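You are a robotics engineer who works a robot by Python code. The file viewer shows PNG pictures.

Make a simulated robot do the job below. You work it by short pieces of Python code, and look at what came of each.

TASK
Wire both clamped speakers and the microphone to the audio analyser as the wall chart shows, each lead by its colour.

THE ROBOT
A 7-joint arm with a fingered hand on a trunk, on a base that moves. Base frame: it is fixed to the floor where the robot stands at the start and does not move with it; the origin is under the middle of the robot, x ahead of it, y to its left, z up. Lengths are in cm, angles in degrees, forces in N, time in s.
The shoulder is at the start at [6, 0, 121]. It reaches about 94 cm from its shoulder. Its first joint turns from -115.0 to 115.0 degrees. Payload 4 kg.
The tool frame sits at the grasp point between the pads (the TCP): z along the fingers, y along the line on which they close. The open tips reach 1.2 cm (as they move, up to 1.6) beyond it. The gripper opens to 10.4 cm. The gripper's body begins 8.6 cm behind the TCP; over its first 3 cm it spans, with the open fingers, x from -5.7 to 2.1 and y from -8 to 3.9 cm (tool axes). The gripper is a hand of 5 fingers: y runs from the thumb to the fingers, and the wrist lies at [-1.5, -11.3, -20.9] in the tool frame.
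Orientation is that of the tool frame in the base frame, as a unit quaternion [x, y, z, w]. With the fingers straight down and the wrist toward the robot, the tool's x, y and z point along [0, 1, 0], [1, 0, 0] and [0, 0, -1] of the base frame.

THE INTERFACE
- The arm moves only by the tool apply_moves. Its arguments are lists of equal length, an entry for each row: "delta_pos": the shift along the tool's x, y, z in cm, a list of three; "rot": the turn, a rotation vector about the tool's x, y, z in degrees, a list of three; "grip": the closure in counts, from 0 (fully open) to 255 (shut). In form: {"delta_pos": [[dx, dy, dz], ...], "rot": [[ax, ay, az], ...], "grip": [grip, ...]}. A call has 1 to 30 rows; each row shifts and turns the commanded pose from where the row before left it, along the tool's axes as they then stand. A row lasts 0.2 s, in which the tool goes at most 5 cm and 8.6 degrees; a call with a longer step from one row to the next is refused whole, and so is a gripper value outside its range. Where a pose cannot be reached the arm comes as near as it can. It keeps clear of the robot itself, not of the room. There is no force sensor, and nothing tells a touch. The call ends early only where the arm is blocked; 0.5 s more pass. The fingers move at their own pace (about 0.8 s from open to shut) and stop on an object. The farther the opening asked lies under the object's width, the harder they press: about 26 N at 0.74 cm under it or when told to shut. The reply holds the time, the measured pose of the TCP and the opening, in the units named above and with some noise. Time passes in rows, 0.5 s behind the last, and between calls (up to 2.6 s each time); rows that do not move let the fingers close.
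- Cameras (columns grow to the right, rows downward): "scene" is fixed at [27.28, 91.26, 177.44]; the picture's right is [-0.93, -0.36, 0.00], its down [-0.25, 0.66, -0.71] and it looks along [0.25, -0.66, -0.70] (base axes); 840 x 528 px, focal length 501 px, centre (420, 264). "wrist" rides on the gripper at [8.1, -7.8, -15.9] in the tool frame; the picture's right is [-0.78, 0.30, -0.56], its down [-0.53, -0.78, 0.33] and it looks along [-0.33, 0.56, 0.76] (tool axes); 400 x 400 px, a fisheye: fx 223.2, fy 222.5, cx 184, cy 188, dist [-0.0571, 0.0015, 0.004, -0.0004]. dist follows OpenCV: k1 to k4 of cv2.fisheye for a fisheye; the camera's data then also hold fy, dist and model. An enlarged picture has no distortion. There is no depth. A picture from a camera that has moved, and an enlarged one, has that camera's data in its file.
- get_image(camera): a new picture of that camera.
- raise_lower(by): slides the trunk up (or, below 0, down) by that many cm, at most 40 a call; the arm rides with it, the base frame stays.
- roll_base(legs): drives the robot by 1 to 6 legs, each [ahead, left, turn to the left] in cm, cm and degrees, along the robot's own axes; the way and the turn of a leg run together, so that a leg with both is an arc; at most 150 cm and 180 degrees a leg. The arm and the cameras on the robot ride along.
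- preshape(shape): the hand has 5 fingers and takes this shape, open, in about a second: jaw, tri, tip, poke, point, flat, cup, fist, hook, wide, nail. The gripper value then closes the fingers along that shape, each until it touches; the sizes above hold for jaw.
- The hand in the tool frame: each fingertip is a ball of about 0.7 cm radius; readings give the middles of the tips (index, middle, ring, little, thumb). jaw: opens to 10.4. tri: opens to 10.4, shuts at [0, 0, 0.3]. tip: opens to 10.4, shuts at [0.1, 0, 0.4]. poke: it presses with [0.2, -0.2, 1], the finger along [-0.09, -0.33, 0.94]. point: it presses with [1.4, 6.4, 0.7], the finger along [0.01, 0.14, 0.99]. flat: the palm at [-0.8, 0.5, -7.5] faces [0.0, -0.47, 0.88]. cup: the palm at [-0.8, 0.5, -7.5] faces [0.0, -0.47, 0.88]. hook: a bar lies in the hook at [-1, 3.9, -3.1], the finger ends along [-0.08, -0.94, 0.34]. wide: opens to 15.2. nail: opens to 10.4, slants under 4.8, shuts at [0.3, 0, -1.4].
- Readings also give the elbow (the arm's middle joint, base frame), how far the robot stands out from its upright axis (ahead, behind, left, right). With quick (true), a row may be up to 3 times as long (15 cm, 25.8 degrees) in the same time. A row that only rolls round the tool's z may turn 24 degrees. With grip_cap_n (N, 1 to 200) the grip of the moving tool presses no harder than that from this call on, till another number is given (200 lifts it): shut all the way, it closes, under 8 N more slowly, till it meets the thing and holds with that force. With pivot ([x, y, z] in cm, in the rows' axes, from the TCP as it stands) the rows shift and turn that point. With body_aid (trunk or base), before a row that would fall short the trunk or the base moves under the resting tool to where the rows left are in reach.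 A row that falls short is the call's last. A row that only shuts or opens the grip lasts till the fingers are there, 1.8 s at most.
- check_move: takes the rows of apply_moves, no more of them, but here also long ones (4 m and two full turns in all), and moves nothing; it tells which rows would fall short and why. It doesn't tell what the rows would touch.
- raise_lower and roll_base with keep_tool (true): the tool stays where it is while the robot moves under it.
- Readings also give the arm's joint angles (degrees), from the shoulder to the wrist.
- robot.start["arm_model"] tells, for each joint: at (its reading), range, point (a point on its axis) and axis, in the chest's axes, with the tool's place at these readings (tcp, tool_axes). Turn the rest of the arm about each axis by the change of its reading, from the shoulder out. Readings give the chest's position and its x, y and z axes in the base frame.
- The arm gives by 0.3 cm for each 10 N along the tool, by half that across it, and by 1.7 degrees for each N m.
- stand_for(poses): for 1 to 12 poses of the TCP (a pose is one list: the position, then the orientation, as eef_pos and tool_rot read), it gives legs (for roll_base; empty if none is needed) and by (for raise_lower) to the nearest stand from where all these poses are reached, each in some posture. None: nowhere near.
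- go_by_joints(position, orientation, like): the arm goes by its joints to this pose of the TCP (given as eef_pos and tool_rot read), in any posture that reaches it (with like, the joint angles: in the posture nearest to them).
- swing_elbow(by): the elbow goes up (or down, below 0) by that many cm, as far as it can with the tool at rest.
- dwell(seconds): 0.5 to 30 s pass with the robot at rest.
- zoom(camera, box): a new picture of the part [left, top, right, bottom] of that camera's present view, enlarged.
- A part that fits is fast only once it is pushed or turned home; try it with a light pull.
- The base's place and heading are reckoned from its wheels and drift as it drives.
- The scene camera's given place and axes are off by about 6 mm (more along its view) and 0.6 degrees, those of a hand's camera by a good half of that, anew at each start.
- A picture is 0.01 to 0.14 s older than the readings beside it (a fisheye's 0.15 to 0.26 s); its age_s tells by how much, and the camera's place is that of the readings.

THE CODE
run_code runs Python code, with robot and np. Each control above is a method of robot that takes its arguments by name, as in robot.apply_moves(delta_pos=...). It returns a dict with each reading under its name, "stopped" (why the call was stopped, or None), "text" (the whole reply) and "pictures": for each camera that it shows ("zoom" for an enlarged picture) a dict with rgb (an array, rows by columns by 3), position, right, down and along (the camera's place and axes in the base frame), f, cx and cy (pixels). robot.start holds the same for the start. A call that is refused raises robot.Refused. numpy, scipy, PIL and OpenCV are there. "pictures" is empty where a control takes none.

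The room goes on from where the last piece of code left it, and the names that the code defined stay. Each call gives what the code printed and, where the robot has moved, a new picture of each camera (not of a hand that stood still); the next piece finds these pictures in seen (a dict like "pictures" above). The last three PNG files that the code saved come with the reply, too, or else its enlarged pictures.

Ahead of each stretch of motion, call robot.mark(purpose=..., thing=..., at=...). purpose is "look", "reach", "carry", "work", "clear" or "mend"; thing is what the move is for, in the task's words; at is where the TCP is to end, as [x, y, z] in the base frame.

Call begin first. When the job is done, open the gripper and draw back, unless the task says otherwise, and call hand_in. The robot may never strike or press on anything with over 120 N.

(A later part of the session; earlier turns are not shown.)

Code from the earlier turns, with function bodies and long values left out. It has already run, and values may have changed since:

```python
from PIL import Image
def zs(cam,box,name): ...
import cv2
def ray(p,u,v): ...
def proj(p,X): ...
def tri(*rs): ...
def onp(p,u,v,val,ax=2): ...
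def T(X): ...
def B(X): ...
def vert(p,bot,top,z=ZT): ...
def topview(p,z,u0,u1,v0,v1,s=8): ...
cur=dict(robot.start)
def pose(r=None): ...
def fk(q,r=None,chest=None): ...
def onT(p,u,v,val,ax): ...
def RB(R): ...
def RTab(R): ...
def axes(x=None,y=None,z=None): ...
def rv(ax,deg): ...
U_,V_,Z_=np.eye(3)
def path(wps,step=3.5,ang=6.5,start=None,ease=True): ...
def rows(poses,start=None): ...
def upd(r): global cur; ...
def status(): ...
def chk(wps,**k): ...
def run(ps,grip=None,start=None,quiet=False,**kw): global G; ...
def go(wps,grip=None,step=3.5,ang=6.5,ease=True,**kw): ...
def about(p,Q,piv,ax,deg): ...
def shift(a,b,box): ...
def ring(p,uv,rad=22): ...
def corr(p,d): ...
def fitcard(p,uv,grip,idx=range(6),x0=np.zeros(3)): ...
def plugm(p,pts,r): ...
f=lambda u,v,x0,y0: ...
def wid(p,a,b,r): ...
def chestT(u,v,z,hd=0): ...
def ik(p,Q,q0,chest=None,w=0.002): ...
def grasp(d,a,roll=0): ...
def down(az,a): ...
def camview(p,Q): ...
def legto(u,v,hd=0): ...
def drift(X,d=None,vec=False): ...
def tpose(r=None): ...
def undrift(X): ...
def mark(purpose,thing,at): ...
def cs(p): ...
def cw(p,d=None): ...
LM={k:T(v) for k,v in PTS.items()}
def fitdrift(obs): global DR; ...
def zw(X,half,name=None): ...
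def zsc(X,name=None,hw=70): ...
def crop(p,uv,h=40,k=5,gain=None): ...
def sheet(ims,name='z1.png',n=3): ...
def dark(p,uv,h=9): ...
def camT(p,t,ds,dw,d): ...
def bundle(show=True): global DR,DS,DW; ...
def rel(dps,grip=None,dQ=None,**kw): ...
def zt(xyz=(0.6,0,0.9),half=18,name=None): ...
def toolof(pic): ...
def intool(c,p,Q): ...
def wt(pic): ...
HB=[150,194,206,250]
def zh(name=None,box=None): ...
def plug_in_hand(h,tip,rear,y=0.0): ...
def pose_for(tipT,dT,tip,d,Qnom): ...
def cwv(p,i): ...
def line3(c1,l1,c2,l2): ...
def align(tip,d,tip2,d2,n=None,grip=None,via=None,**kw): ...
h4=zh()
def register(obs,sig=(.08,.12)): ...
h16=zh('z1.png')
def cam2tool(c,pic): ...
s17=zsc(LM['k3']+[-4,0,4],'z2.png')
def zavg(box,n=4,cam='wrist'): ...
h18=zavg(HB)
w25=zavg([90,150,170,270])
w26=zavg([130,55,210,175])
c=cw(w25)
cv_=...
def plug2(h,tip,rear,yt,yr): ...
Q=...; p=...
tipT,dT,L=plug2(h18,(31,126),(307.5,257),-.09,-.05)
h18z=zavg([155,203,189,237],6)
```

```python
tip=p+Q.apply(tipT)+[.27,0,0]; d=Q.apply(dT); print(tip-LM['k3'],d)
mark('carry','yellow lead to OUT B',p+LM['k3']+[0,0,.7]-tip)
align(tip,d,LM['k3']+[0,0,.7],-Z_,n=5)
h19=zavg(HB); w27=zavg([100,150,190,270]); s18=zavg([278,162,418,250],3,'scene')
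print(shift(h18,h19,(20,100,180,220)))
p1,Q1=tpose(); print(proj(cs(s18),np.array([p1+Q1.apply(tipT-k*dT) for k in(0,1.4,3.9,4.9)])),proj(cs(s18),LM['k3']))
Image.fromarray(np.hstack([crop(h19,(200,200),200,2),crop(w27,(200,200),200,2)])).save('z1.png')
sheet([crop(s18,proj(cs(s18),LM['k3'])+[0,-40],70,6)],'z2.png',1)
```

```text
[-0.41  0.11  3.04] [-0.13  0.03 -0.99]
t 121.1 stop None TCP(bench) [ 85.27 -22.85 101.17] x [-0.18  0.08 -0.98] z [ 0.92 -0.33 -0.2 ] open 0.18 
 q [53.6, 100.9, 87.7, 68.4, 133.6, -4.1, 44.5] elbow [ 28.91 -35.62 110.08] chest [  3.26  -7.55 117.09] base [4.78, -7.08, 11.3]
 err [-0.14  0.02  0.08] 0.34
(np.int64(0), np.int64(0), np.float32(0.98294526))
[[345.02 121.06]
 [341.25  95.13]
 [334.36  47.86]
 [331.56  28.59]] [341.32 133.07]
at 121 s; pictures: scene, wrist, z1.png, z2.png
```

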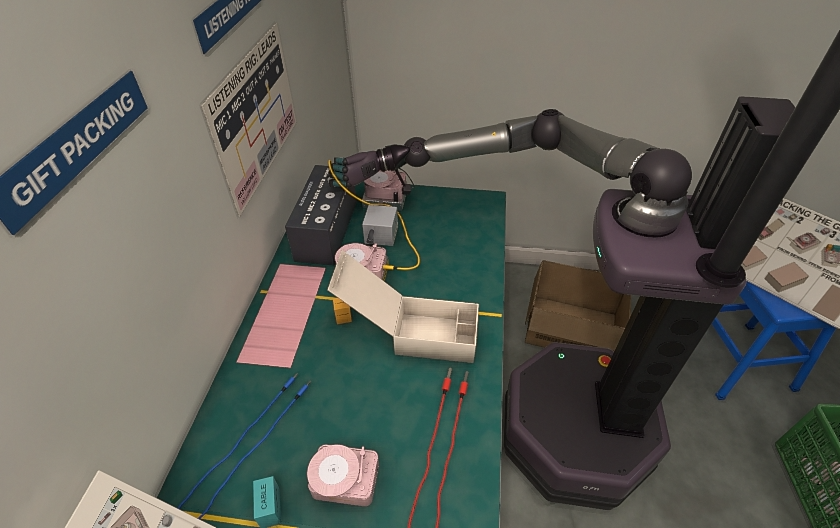

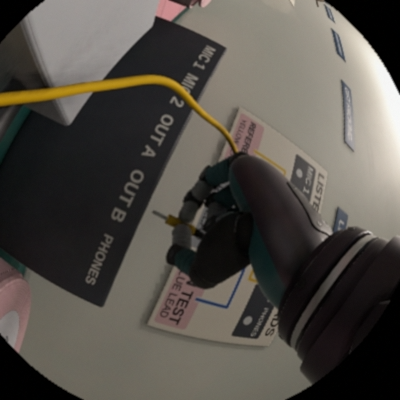

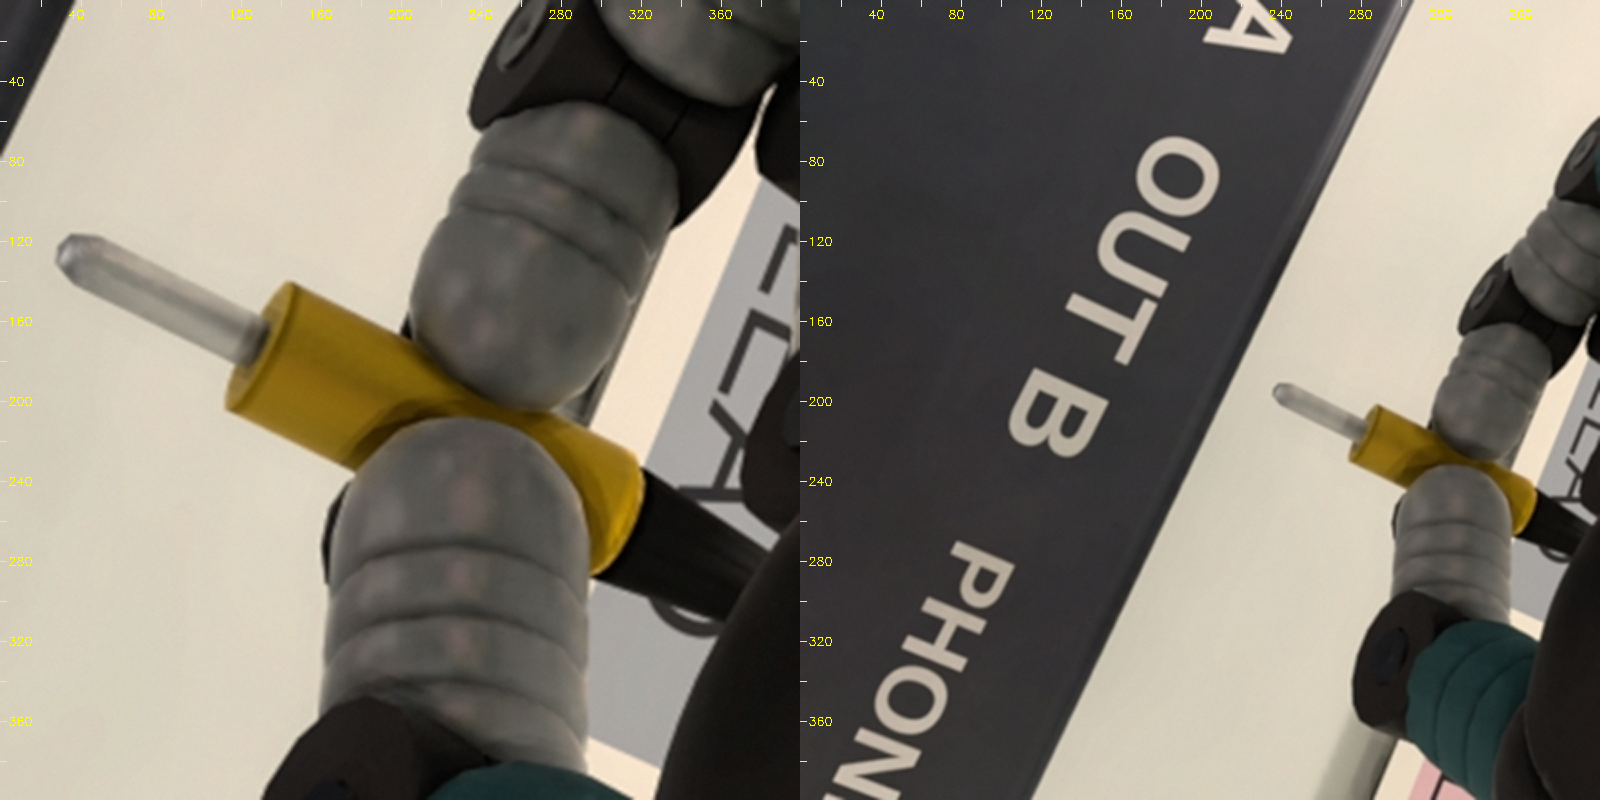

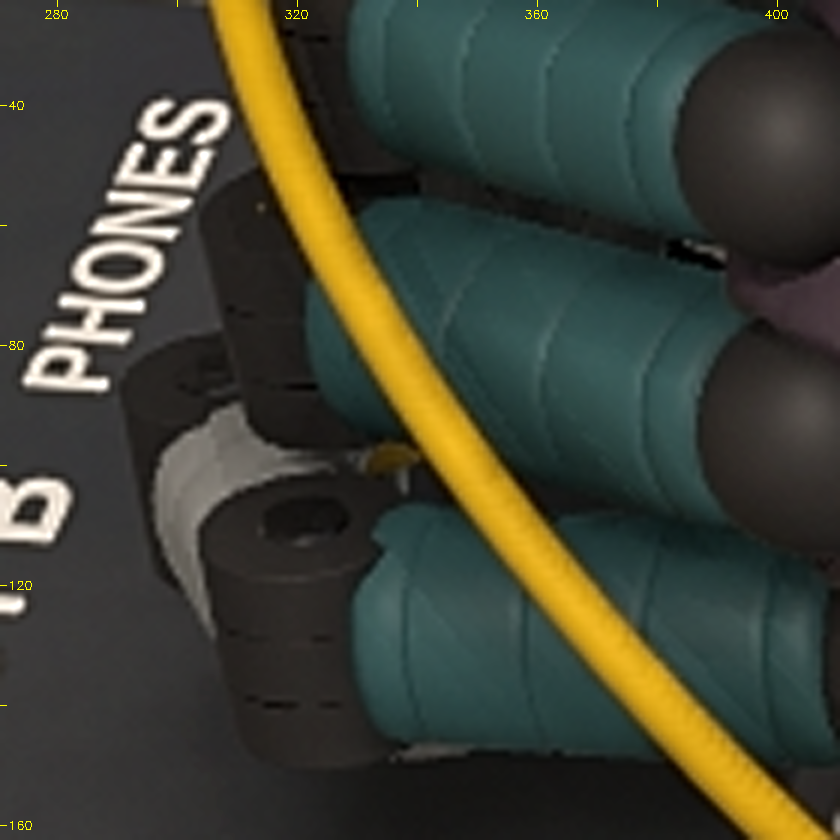

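```python
UF=LM['k3'][0]-3.25
def rectF(c,v0,v1,z0,z1,s=60):
    Vv,Zz=np.meshgrid(np.arange(v1,v0,-1/s),np.arange(z1,z0,-1/s)); q=proj(c,np.stack([np.full_like(Vv,UF),Vv,Zz],-1)).astype(np.float32)
    return cv2.remap(c['rgb'],q[...,0],q[...,1],cv2.INTER_CUBIC)
c25=cv_(w25); c26=cv_(w26); c27=cw(w27)
a_=rectF(c25,-28,-19,94.5,97.8); b_=rectF(c27,-28,-19,94.5,97.8)
Image.fromarray(np.vstack([a_,b_])).save('z1.png')
sh=shift({'rgb':a_},{'rgb':b_},(60,40,340,150)); sh2=shift({'rgb':a_},{'rgb':b_},(370,40,500,150)); print(sh,sh2)
c=cw(h19); p1,Q1=cam2tool(c,h19)
tipn=p1+Q1.apply(tipT); print('raw',tipn-LM['k3'],Q1.apply(dT),'corrected v,z',tipn[1]-LM['k3'][1]+sh[0]/60,tipn[2]-LM['k3'][2]+sh[1]/60)
```

```text
(np.int64(4), np.int64(10), np.float32(0.9906675)) (np.int64(5), np.int64(9), np.float32(0.8424725))
raw [-0.2   0.    0.63] [-0.    0.01 -1.  ] corrected v,z 0.06697818668614298 0.792799537219191
at 121 s; pictures: z1.png
```

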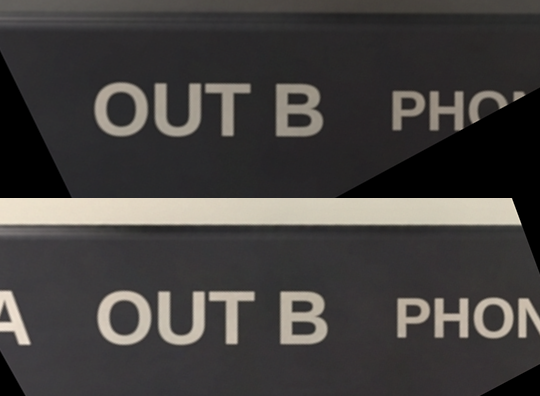

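```python
mark('work','yellow lead into OUT B',tpose()[0]+[0,0,-2.2])
rel([[0,-.06,-.3],[0,0,-.3],[0,0,-.25],[0,0,-.25],[0,0,-.25]])
h20=zavg(HB,2); s19=zavg([278,162,418,250],2,'scene')
print(shift(h19,h20,(110,130,200,230)),cur['fingertips'])
Image.fromarray(np.hstack([crop(h20,(200,200),200,2),crop(s19,(341,110),80,5)])).save('z1.png')
```

```text
t 122.3 stop None TCP(bench) [ 85.29 -22.94  99.89] x [-0.18  0.08 -0.98] z [ 0.92 -0.33 -0.2 ] open 0.15 
 q [53.4, 103.1, 89.0, 67.7, 132.5, -4.7, 43.0] elbow [ 28.69 -35.72 109.14] chest [  3.23  -7.53 117.04] base [4.77, -7.08, 11.3]
 err [ 0.01 -0.02  0.07] 0.0
(np.int64(2), np.int64(1), np.float32(0.9876859)) [[0.49, 0.8, -1.33], [-0.94, -0.21, -5.75], [-2.51, -0.42, -6.6], [-3.65, -0.47, -7.15], [0.3, -0.88, -1.48]]
at 123 s; pictures: scene, wrist, z1.png
```

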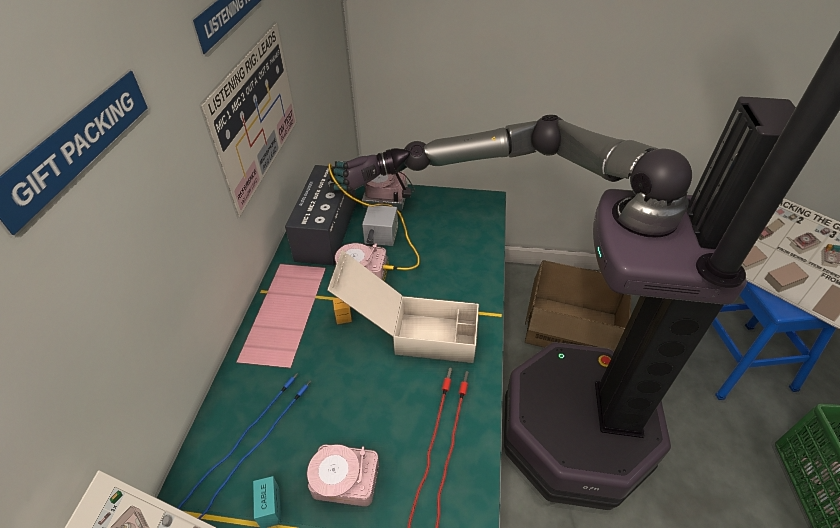

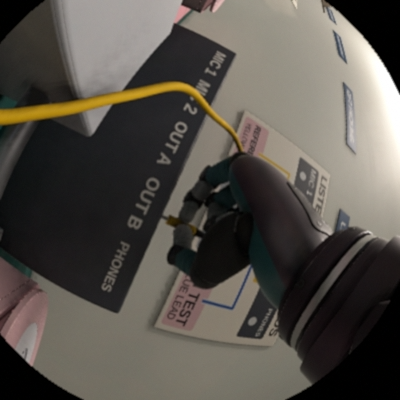

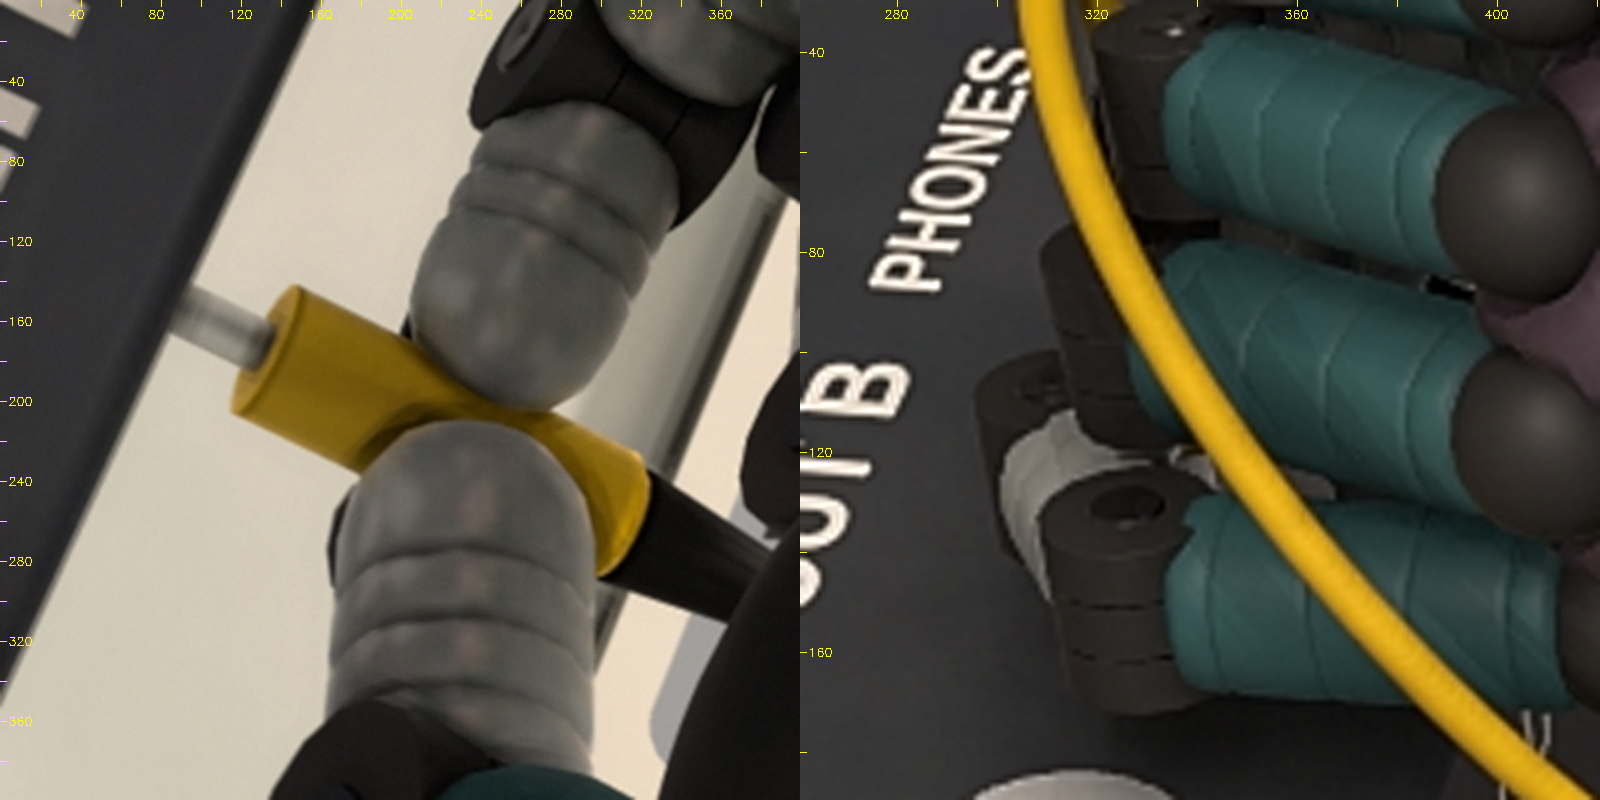

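```python
p,Q=tpose(); hp=Q.apply([0,0,1]); hp[2]=0; hp/=np.linalg.norm(hp)
rel([[0,0,-.25],[0,0,-.3]],quiet=True)
h21=zavg(HB,1); print(shift(h19,h21,(140,130,200,230)))
rel([[0,0,0],.25*hp+[0,0,.25],.2*hp+[0,0,.2]],grip=[222,222,222])
h22=zavg(HB,2)
Image.fromarray(np.hstack([crop(h21,(200,200),200,2),crop(h22,(200,200),200,2)])).save('z1.png'); print(cur['fingertips'])
```

```text
(np.int64(2), np.int64(2), np.float32(0.9492924))
t 125.2 stop None TCP(bench) [ 85.64 -23.12  99.73] x [-0.18  0.08 -0.98] z [ 0.92 -0.33 -0.2 ] open 1.38 
 q [52.8, 104.0, 90.3, 66.3, 132.0, -5.7, 42.3] elbow [ 28.61 -35.29 108.42] chest [  3.28  -7.54 117.03] base [4.78, -7.08, 11.3]
 err [-0.04  0.08 -0.15] 0.23
[[0.4, 1.51, -1.2], [-0.94, -0.37, -4.69], [-2.49, -0.65, -5.51], [-3.63, -0.77, -6.24], [0.22, -1.52, -1.53]]
at 125 s; pictures: scene, wrist, z1.png
```

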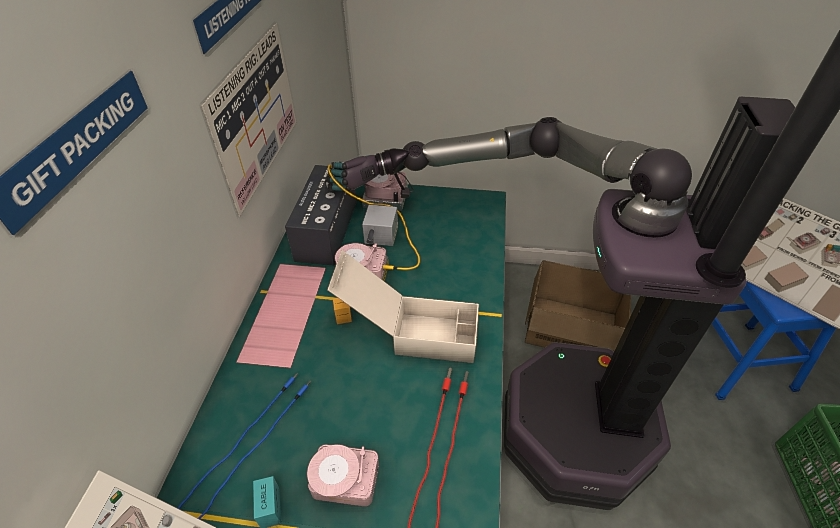

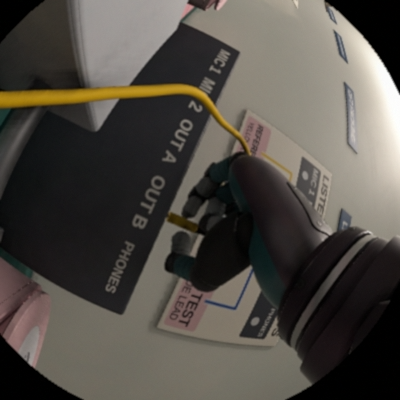

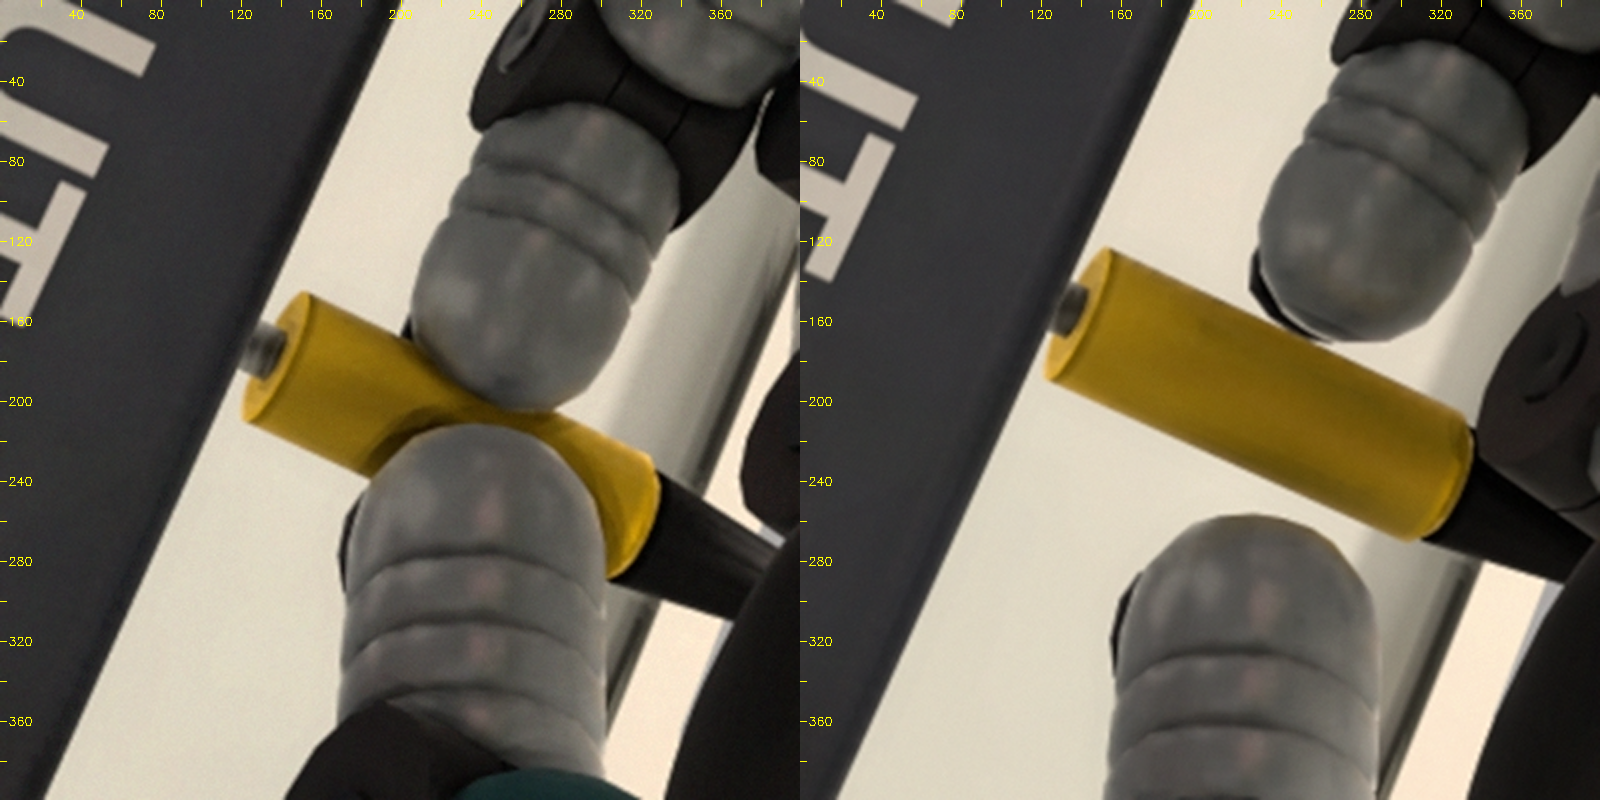

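```python
rel([[0,0,.3],[0,0,0]],grip=[222,255],grip_cap_n=26,quiet=True)
h23=zavg(HB,1)
rel([[0,0,-.25],[0,0,-.3],[0,0,-.25],[0,0,-.2]])
h24=zavg(HB,2)
Image.fromarray(np.hstack([crop(h23,(200,200),200,2),crop(h24,(200,200),200,2)])).save('z1.png'); print(cur['fingertips'])
```

```text
t 128.0 stop None TCP(bench) [ 85.78 -23.05  99.65] x [-0.18  0.09 -0.98] z [ 0.92 -0.33 -0.2 ] open 0.29 
 q [52.3, 104.5, 90.9, 65.6, 131.7, -5.9, 42.1] elbow [ 28.86 -35.13 108.32] chest [  3.14  -7.51 117.09] base [4.77, -7.08, 11.3]
 err [0.09 0.03 0.68] 0.28
[[0.37, 0.81, -1.25], [-0.83, -0.22, -5.88], [-2.56, -0.48, -6.43], [-3.65, -0.62, -7.1], [0.03, -0.77, -1.73]]
at 128 s; pictures: scene, wrist, z1.png
```

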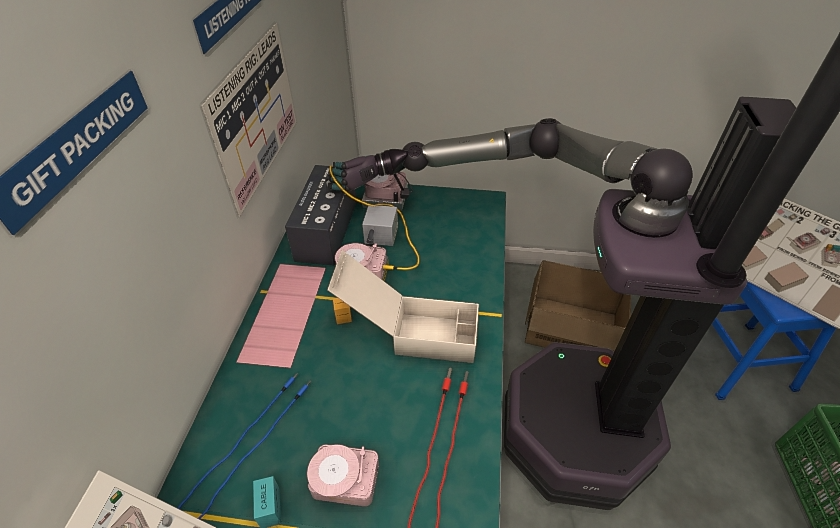

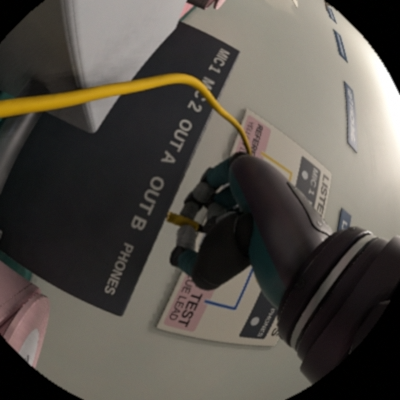

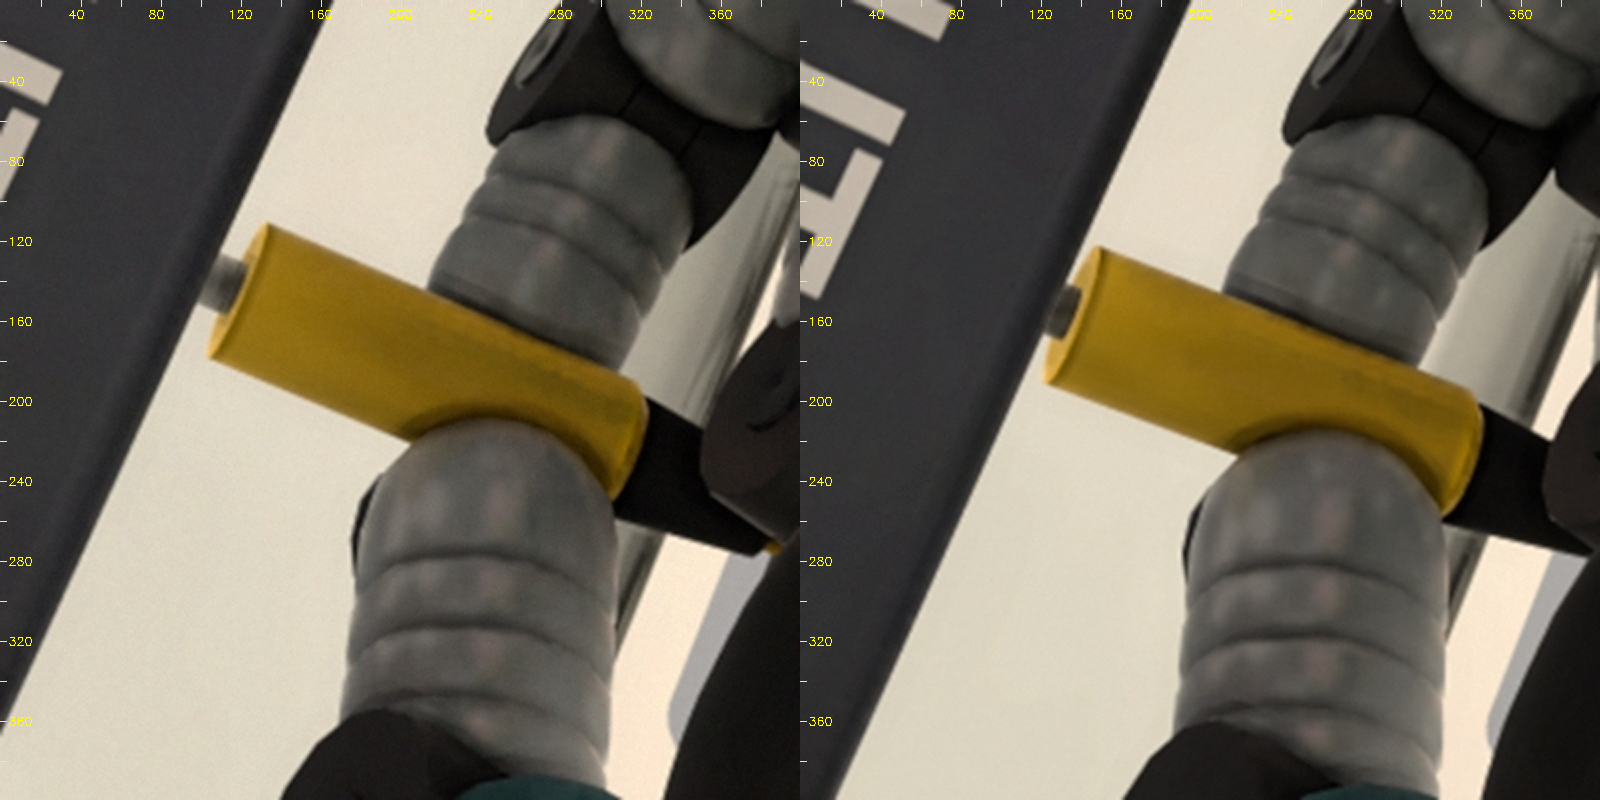

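```python
REFF=rectF(c25,-28,-19,94.5,97.8)
def regF(n=2,box=[100,150,190,270]):
    w=zavg(box,n); b_=rectF(cw(w),-28,-19,94.5,97.8); sh=shift({'rgb':REFF},{'rgb':b_},(60,50,340,150))
    off=np.array([0,sh[0]/60,sh[1]/60]); print('regF',off,round(float(sh[2]),2))
    return lambda p:{**cw(p),'position':cw(p)['position']+off}
cF=regF()
c=cF(h24); print('cam',c['position'])
sh_=onp(c,136.5,157,LM['k3'][0],0); print('shoulder-socket',sh_-LM['k3'],'rear',onp(c,327,226,LM['k3'][0],0)-LM['k3'])
print('edge',onp(c,190,0,UF,0),onp(c,18,399,UF,0))
s20=zavg([278,162,418,250],2,'scene'); Image.fromarray(s20['rgb']).save('z2.png')
print(cw(h20)['position'],cw(h21)['position'],cw(h22)['position'],cw(h23)['position'],cw(h24)['position'])
```

```text
regF [0.   0.07 0.2 ] 0.99
cam [ 66.37 -24.15  94.89]
shoulder-socket [0.   0.13 0.65] rear [0.   0.35 3.23]
edge [ 81.15 -21.04  97.46] [ 81.15 -25.29  97.51]
[ 65.81 -24.31  95.19] [ 65.79 -24.2   94.46] [ 66.26 -24.4   94.95] [ 66.28 -24.39  95.13] [ 66.37 -24.22  94.69]
at 128 s; pictures: z2.png
```

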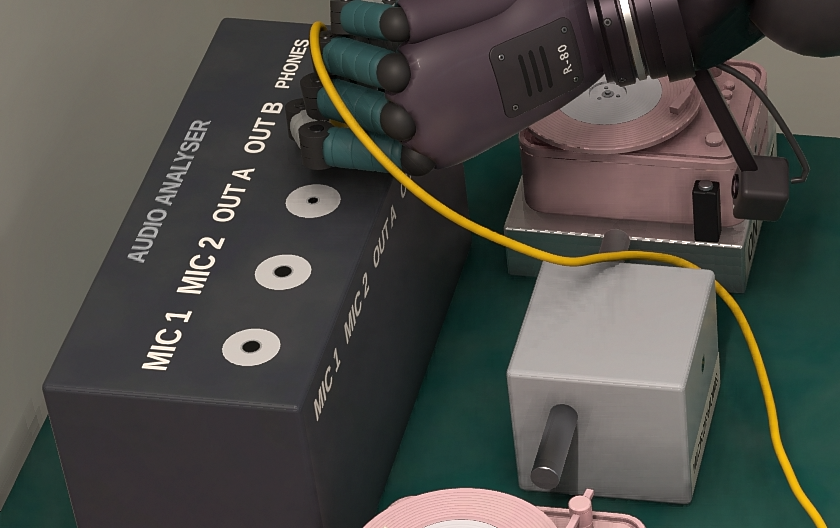

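```python
mark('mend','yellow plug in OUT B: centre the pinch',tpose()[0]+[-.3,.1,.3])
rel([[0,0,.45],[0,0,.4],-.33*hp],grip=[255,222,222])
h25=zavg(HB,2); cF=regF(); c=cF(h25); print('cam',c['position'],cur['fingertips'])
s21=zavg([278,162,418,250],2,'scene')
Image.fromarray(np.hstack([crop(h25,(200,200),200,2),crop(s21,(341,110),80,5)])).save('z1.png')
def axis_px(c,S,d,ss=(0,1,2,3)): return proj(c,np.array([S+np.array(d)*s for s in ss])).round(1).tolist()
print(axis_px(c,LM['k3'],Z_,(.65,3.15)))
p,Q=cam2tool(c,h25); print('axis in tool',Q.inv().apply(LM['k3']+[0,0,2.5]-p))
```

```text
t 129.9 stop None TCP(bench) [ 85.32 -22.93  99.87] x [-0.18  0.09 -0.98] z [ 0.92 -0.33 -0.2 ] open 1.41 
 q [53.3, 103.3, 89.3, 67.5, 132.0, -4.9, 43.3] elbow [ 28.28 -35.58 108.87] chest [  3.35  -7.57 117.  ] base [4.77, -7.08, 11.3]
 err [-0.15  0.01 -0.63] 0.28
regF [0.   0.05 0.  ] 0.98
cam [ 65.89 -24.13  95.03] [[0.29, 1.49, -1.32], [-0.91, -0.44, -4.72], [-2.47, -0.66, -5.33], [-3.54, -0.77, -6.18], [0.27, -1.37, -1.51]]
[[115.6, 171.2], [290.6, 252.5]]
axis in tool [ 0.02 -0.02 -1.03]
at 130 s; pictures: scene, wrist, z1.png
```

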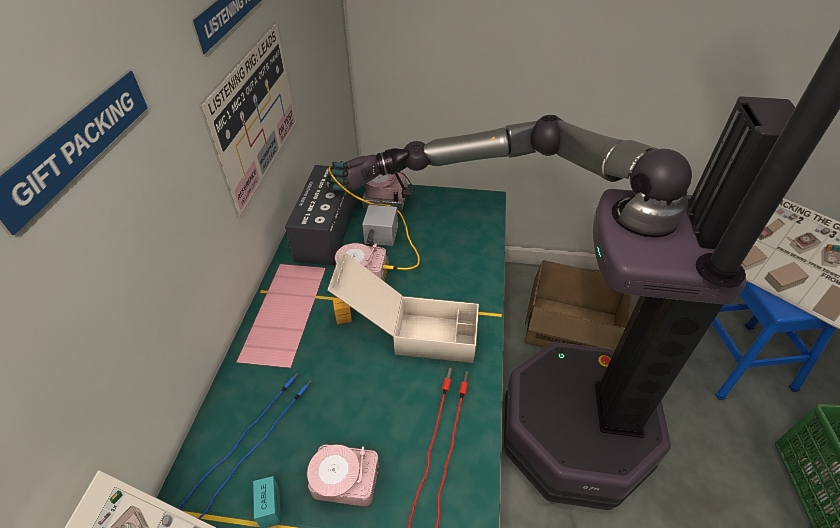

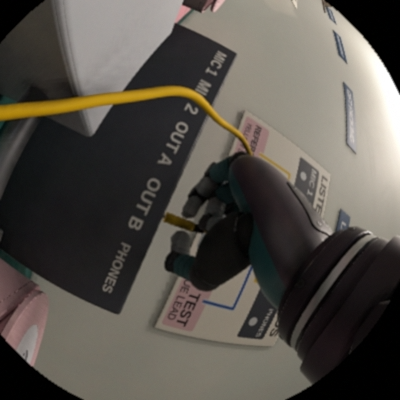

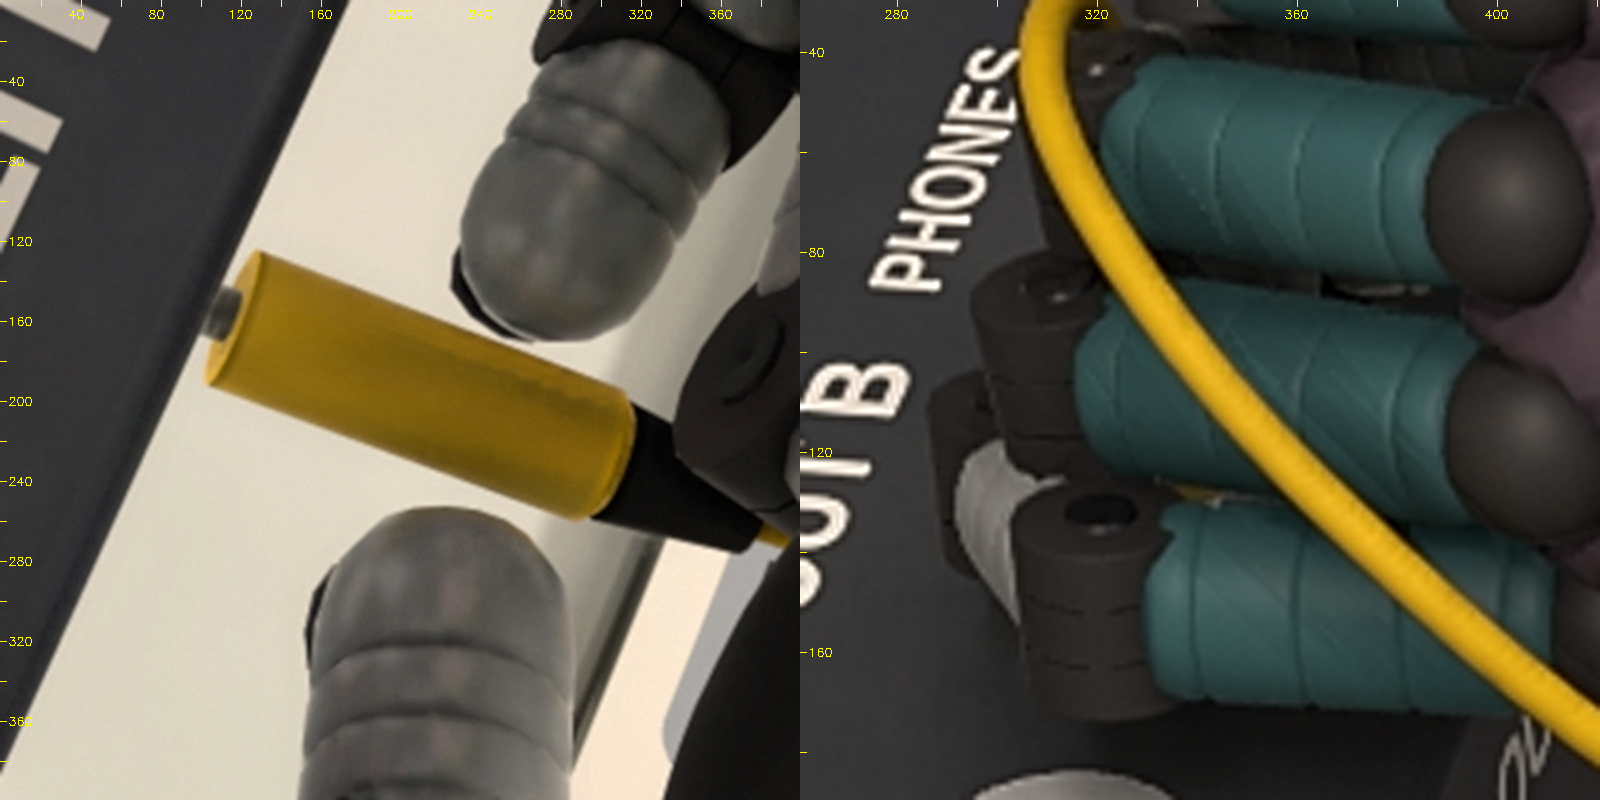

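```python
rel([[0,0,0]],grip=255,grip_cap_n=22)
h26=zavg(HB,3); cF=regF(); c=cF(h26); print('cam',c['position'],cur['fingertips'])
def overlay(h,c,S,d,s0,r=.43,L=2.5,k=3):
    im=cv2.resize(h['rgb'],None,fx=k,fy=k,interpolation=cv2.INTER_CUBIC).copy(); d=np.array(d,float)
    a=np.cross(d,[.3,.5,.1]);a/=np.linalg.norm(a);b=np.cross(d,a); t=np.linspace(0,2*np.pi,60)
    for s in (s0,s0+L):
        q=proj(c,S+d*s+r*(np.outer(np.cos(t),a)+np.outer(np.sin(t),b))); cv2.polylines(im,[((q+.5)*k).astype(np.int32)],True,(255,0,255),1)
    q=proj(c,np.array([S,S+d*(s0+L+1)])); cv2.polylines(im,[((q+.5)*k).astype(np.int32)],False,(0,255,255),1)
    return im
Image.fromarray(overlay(h26,c,LM['k3'],Z_,.65)).save('z1.png')
```

```text
t 134.2 stop None TCP(bench) [ 85.37 -22.85  99.93] x [-0.18  0.08 -0.98] z [ 0.92 -0.33 -0.2 ] open 0.3 
 q [53.3, 103.1, 89.0, 67.6, 132.1, -4.7, 43.5] elbow [ 28.81 -35.56 109.27] chest [  3.34  -7.55 117.01] base [4.78, -7.08, 11.3]
 err [0.05 0.08 0.06] 0.11
regF [0.   0.12 0.12] 0.97
cam [ 65.81 -24.05  95.16] [[0.39, 0.73, -1.38], [-0.83, -0.3, -5.36], [-2.57, -0.8, -6.23], [-3.66, -0.7, -6.69], [0.31, -0.95, -1.68]]
at 134 s; pictures: scene, wrist, z1.png
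```

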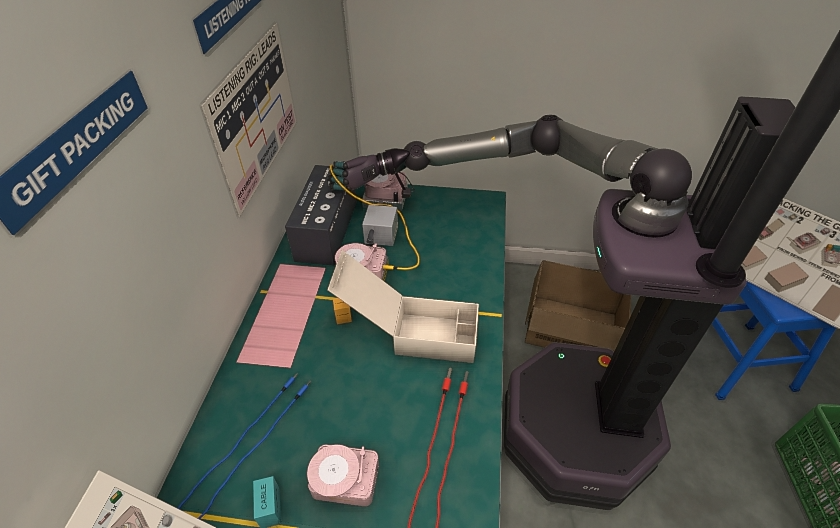

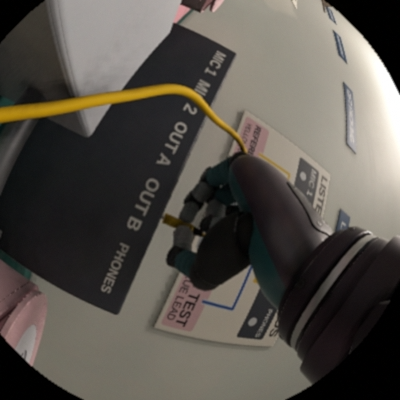

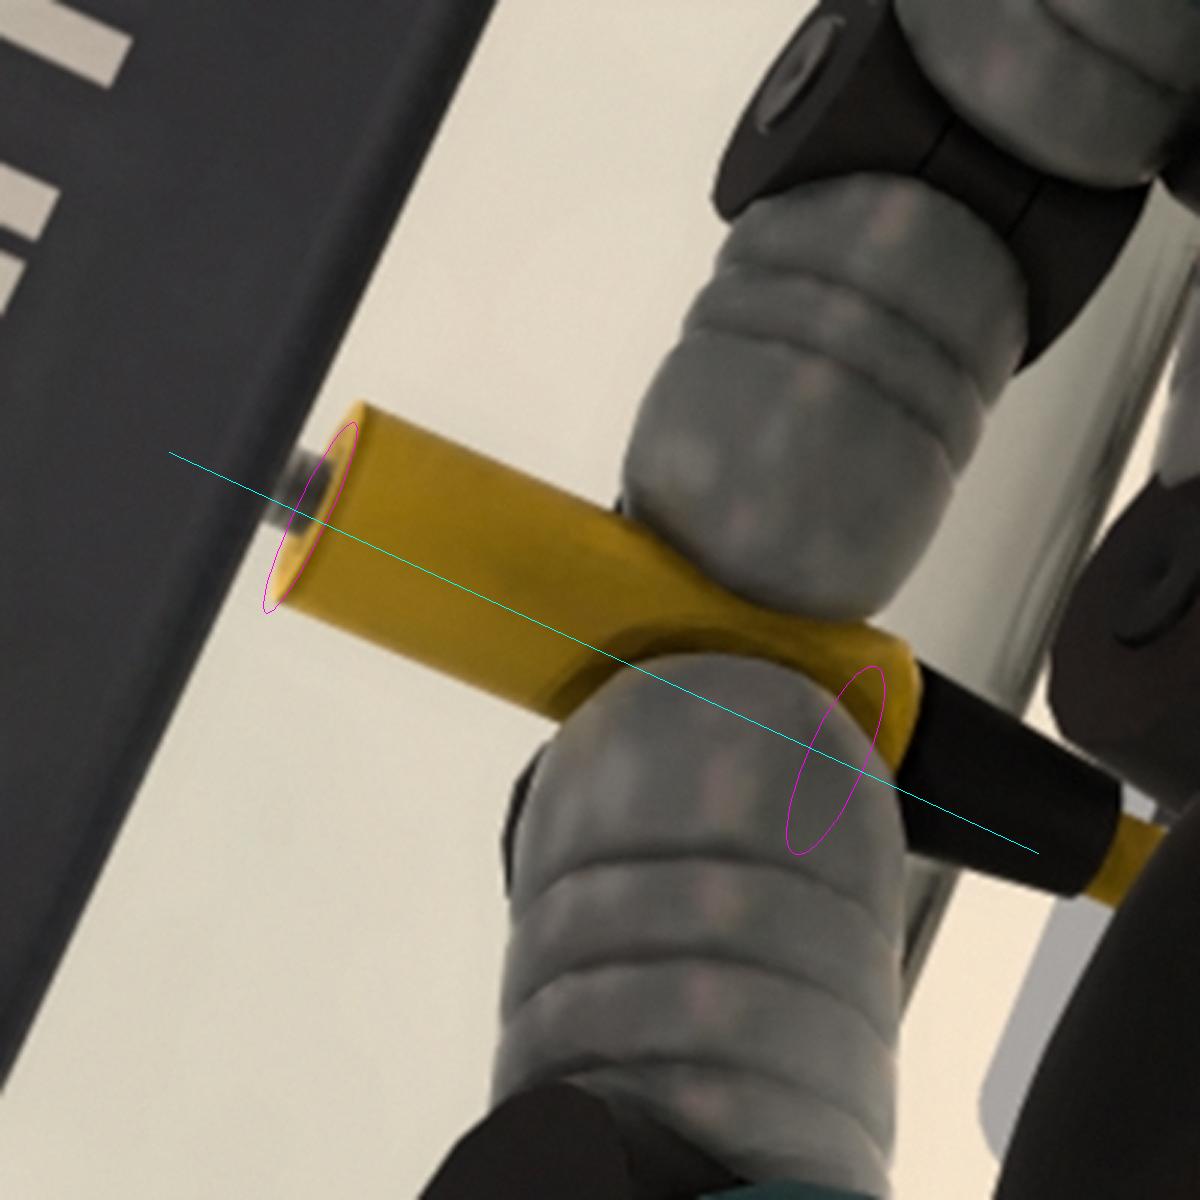

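```python
mark('work','yellow lead into OUT B',tpose()[0]+[0,-.1,-.8])
rel([[.03,-.1,-.1],[0,0,-.25],[0,0,-.25],[0,0,-.2]])
h27=zavg(HB,3); cF=regF(); c=cF(h27); print('cam',c['position'],cur['fingertips'])
Image.fromarray(overlay(h27,c,LM['k3'],Z_,.35,.45,2.55)).save('z1.png')
```

```text
t 135.4 stop None TCP(bench) [ 85.54 -22.97  99.63] x [-0.18  0.09 -0.98] z [ 0.92 -0.33 -0.2 ] open 0.17 
 q [53.0, 104.0, 90.0, 66.9, 131.6, -5.2, 42.8] elbow [ 28.64 -35.19 108.25] chest [  3.21  -7.54 117.09] base [4.77, -7.08, 11.3]
 err [ 0.14 -0.02  0.5 ] 0.2
regF [0.   0.23 0.27] 0.99
cam [ 66.02 -24.04  94.99] [[0.39, 0.73, -1.38], [-0.95, -0.17, -5.89], [-2.5, -0.49, -6.49], [-3.69, -0.52, -7.08], [0.22, -1.05, -1.64]]
at 135 s; pictures: scene, wrist, z1.png
```

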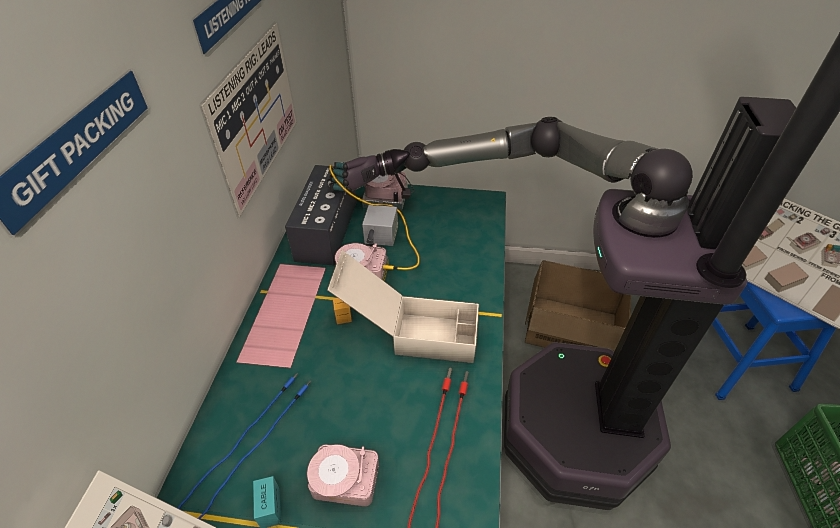

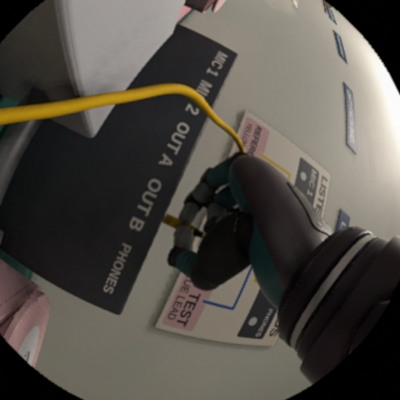

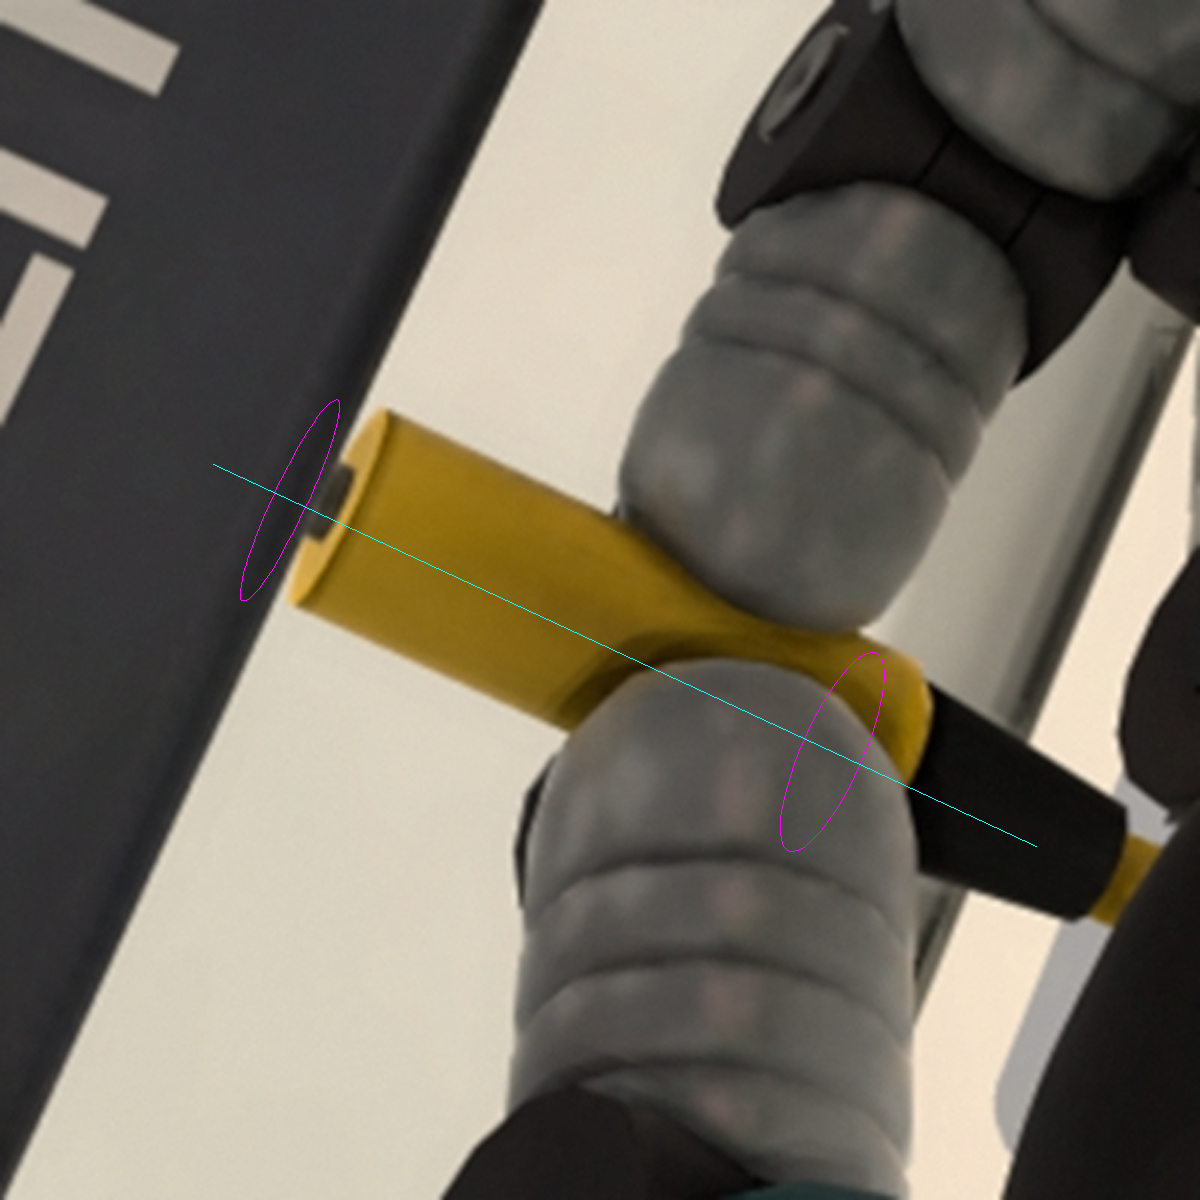

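```python
rel([[0,0,-.2],[0,0,-.2]],grip_cap_n=26)
h28=zavg(HB,3); cF=regF(); c=cF(h28); print('cam',c['position'],cur['fingertips'])
Image.fromarray(overlay(h28,c,LM['k3'],Z_,.0,.45,2.55)).save('z1.png')
```

```text
t 136.0 stop None TCP(bench) [ 85.34 -22.93  99.39] x [-0.18  0.09 -0.98] z [ 0.92 -0.33 -0.2 ] open 0.12 
 q [53.0, 104.9, 90.4, 66.7, 131.2, -5.4, 42.2] elbow [ 28.9  -35.24 108.03] chest [  3.22  -7.53 117.08] base [4.78, -7.08, 11.3]
 err [-0.2   0.04  0.16] 0.0
regF [0.   0.17 0.35] 0.99
cam [ 66.09 -24.02  94.62] [[0.43, 0.72, -1.36], [-0.95, -0.17, -5.89], [-2.51, -0.39, -6.53], [-3.69, -0.52, -7.08], [0.03, -1.02, -1.63]]
at 136 s; pictures: scene, wrist, z1.png
```

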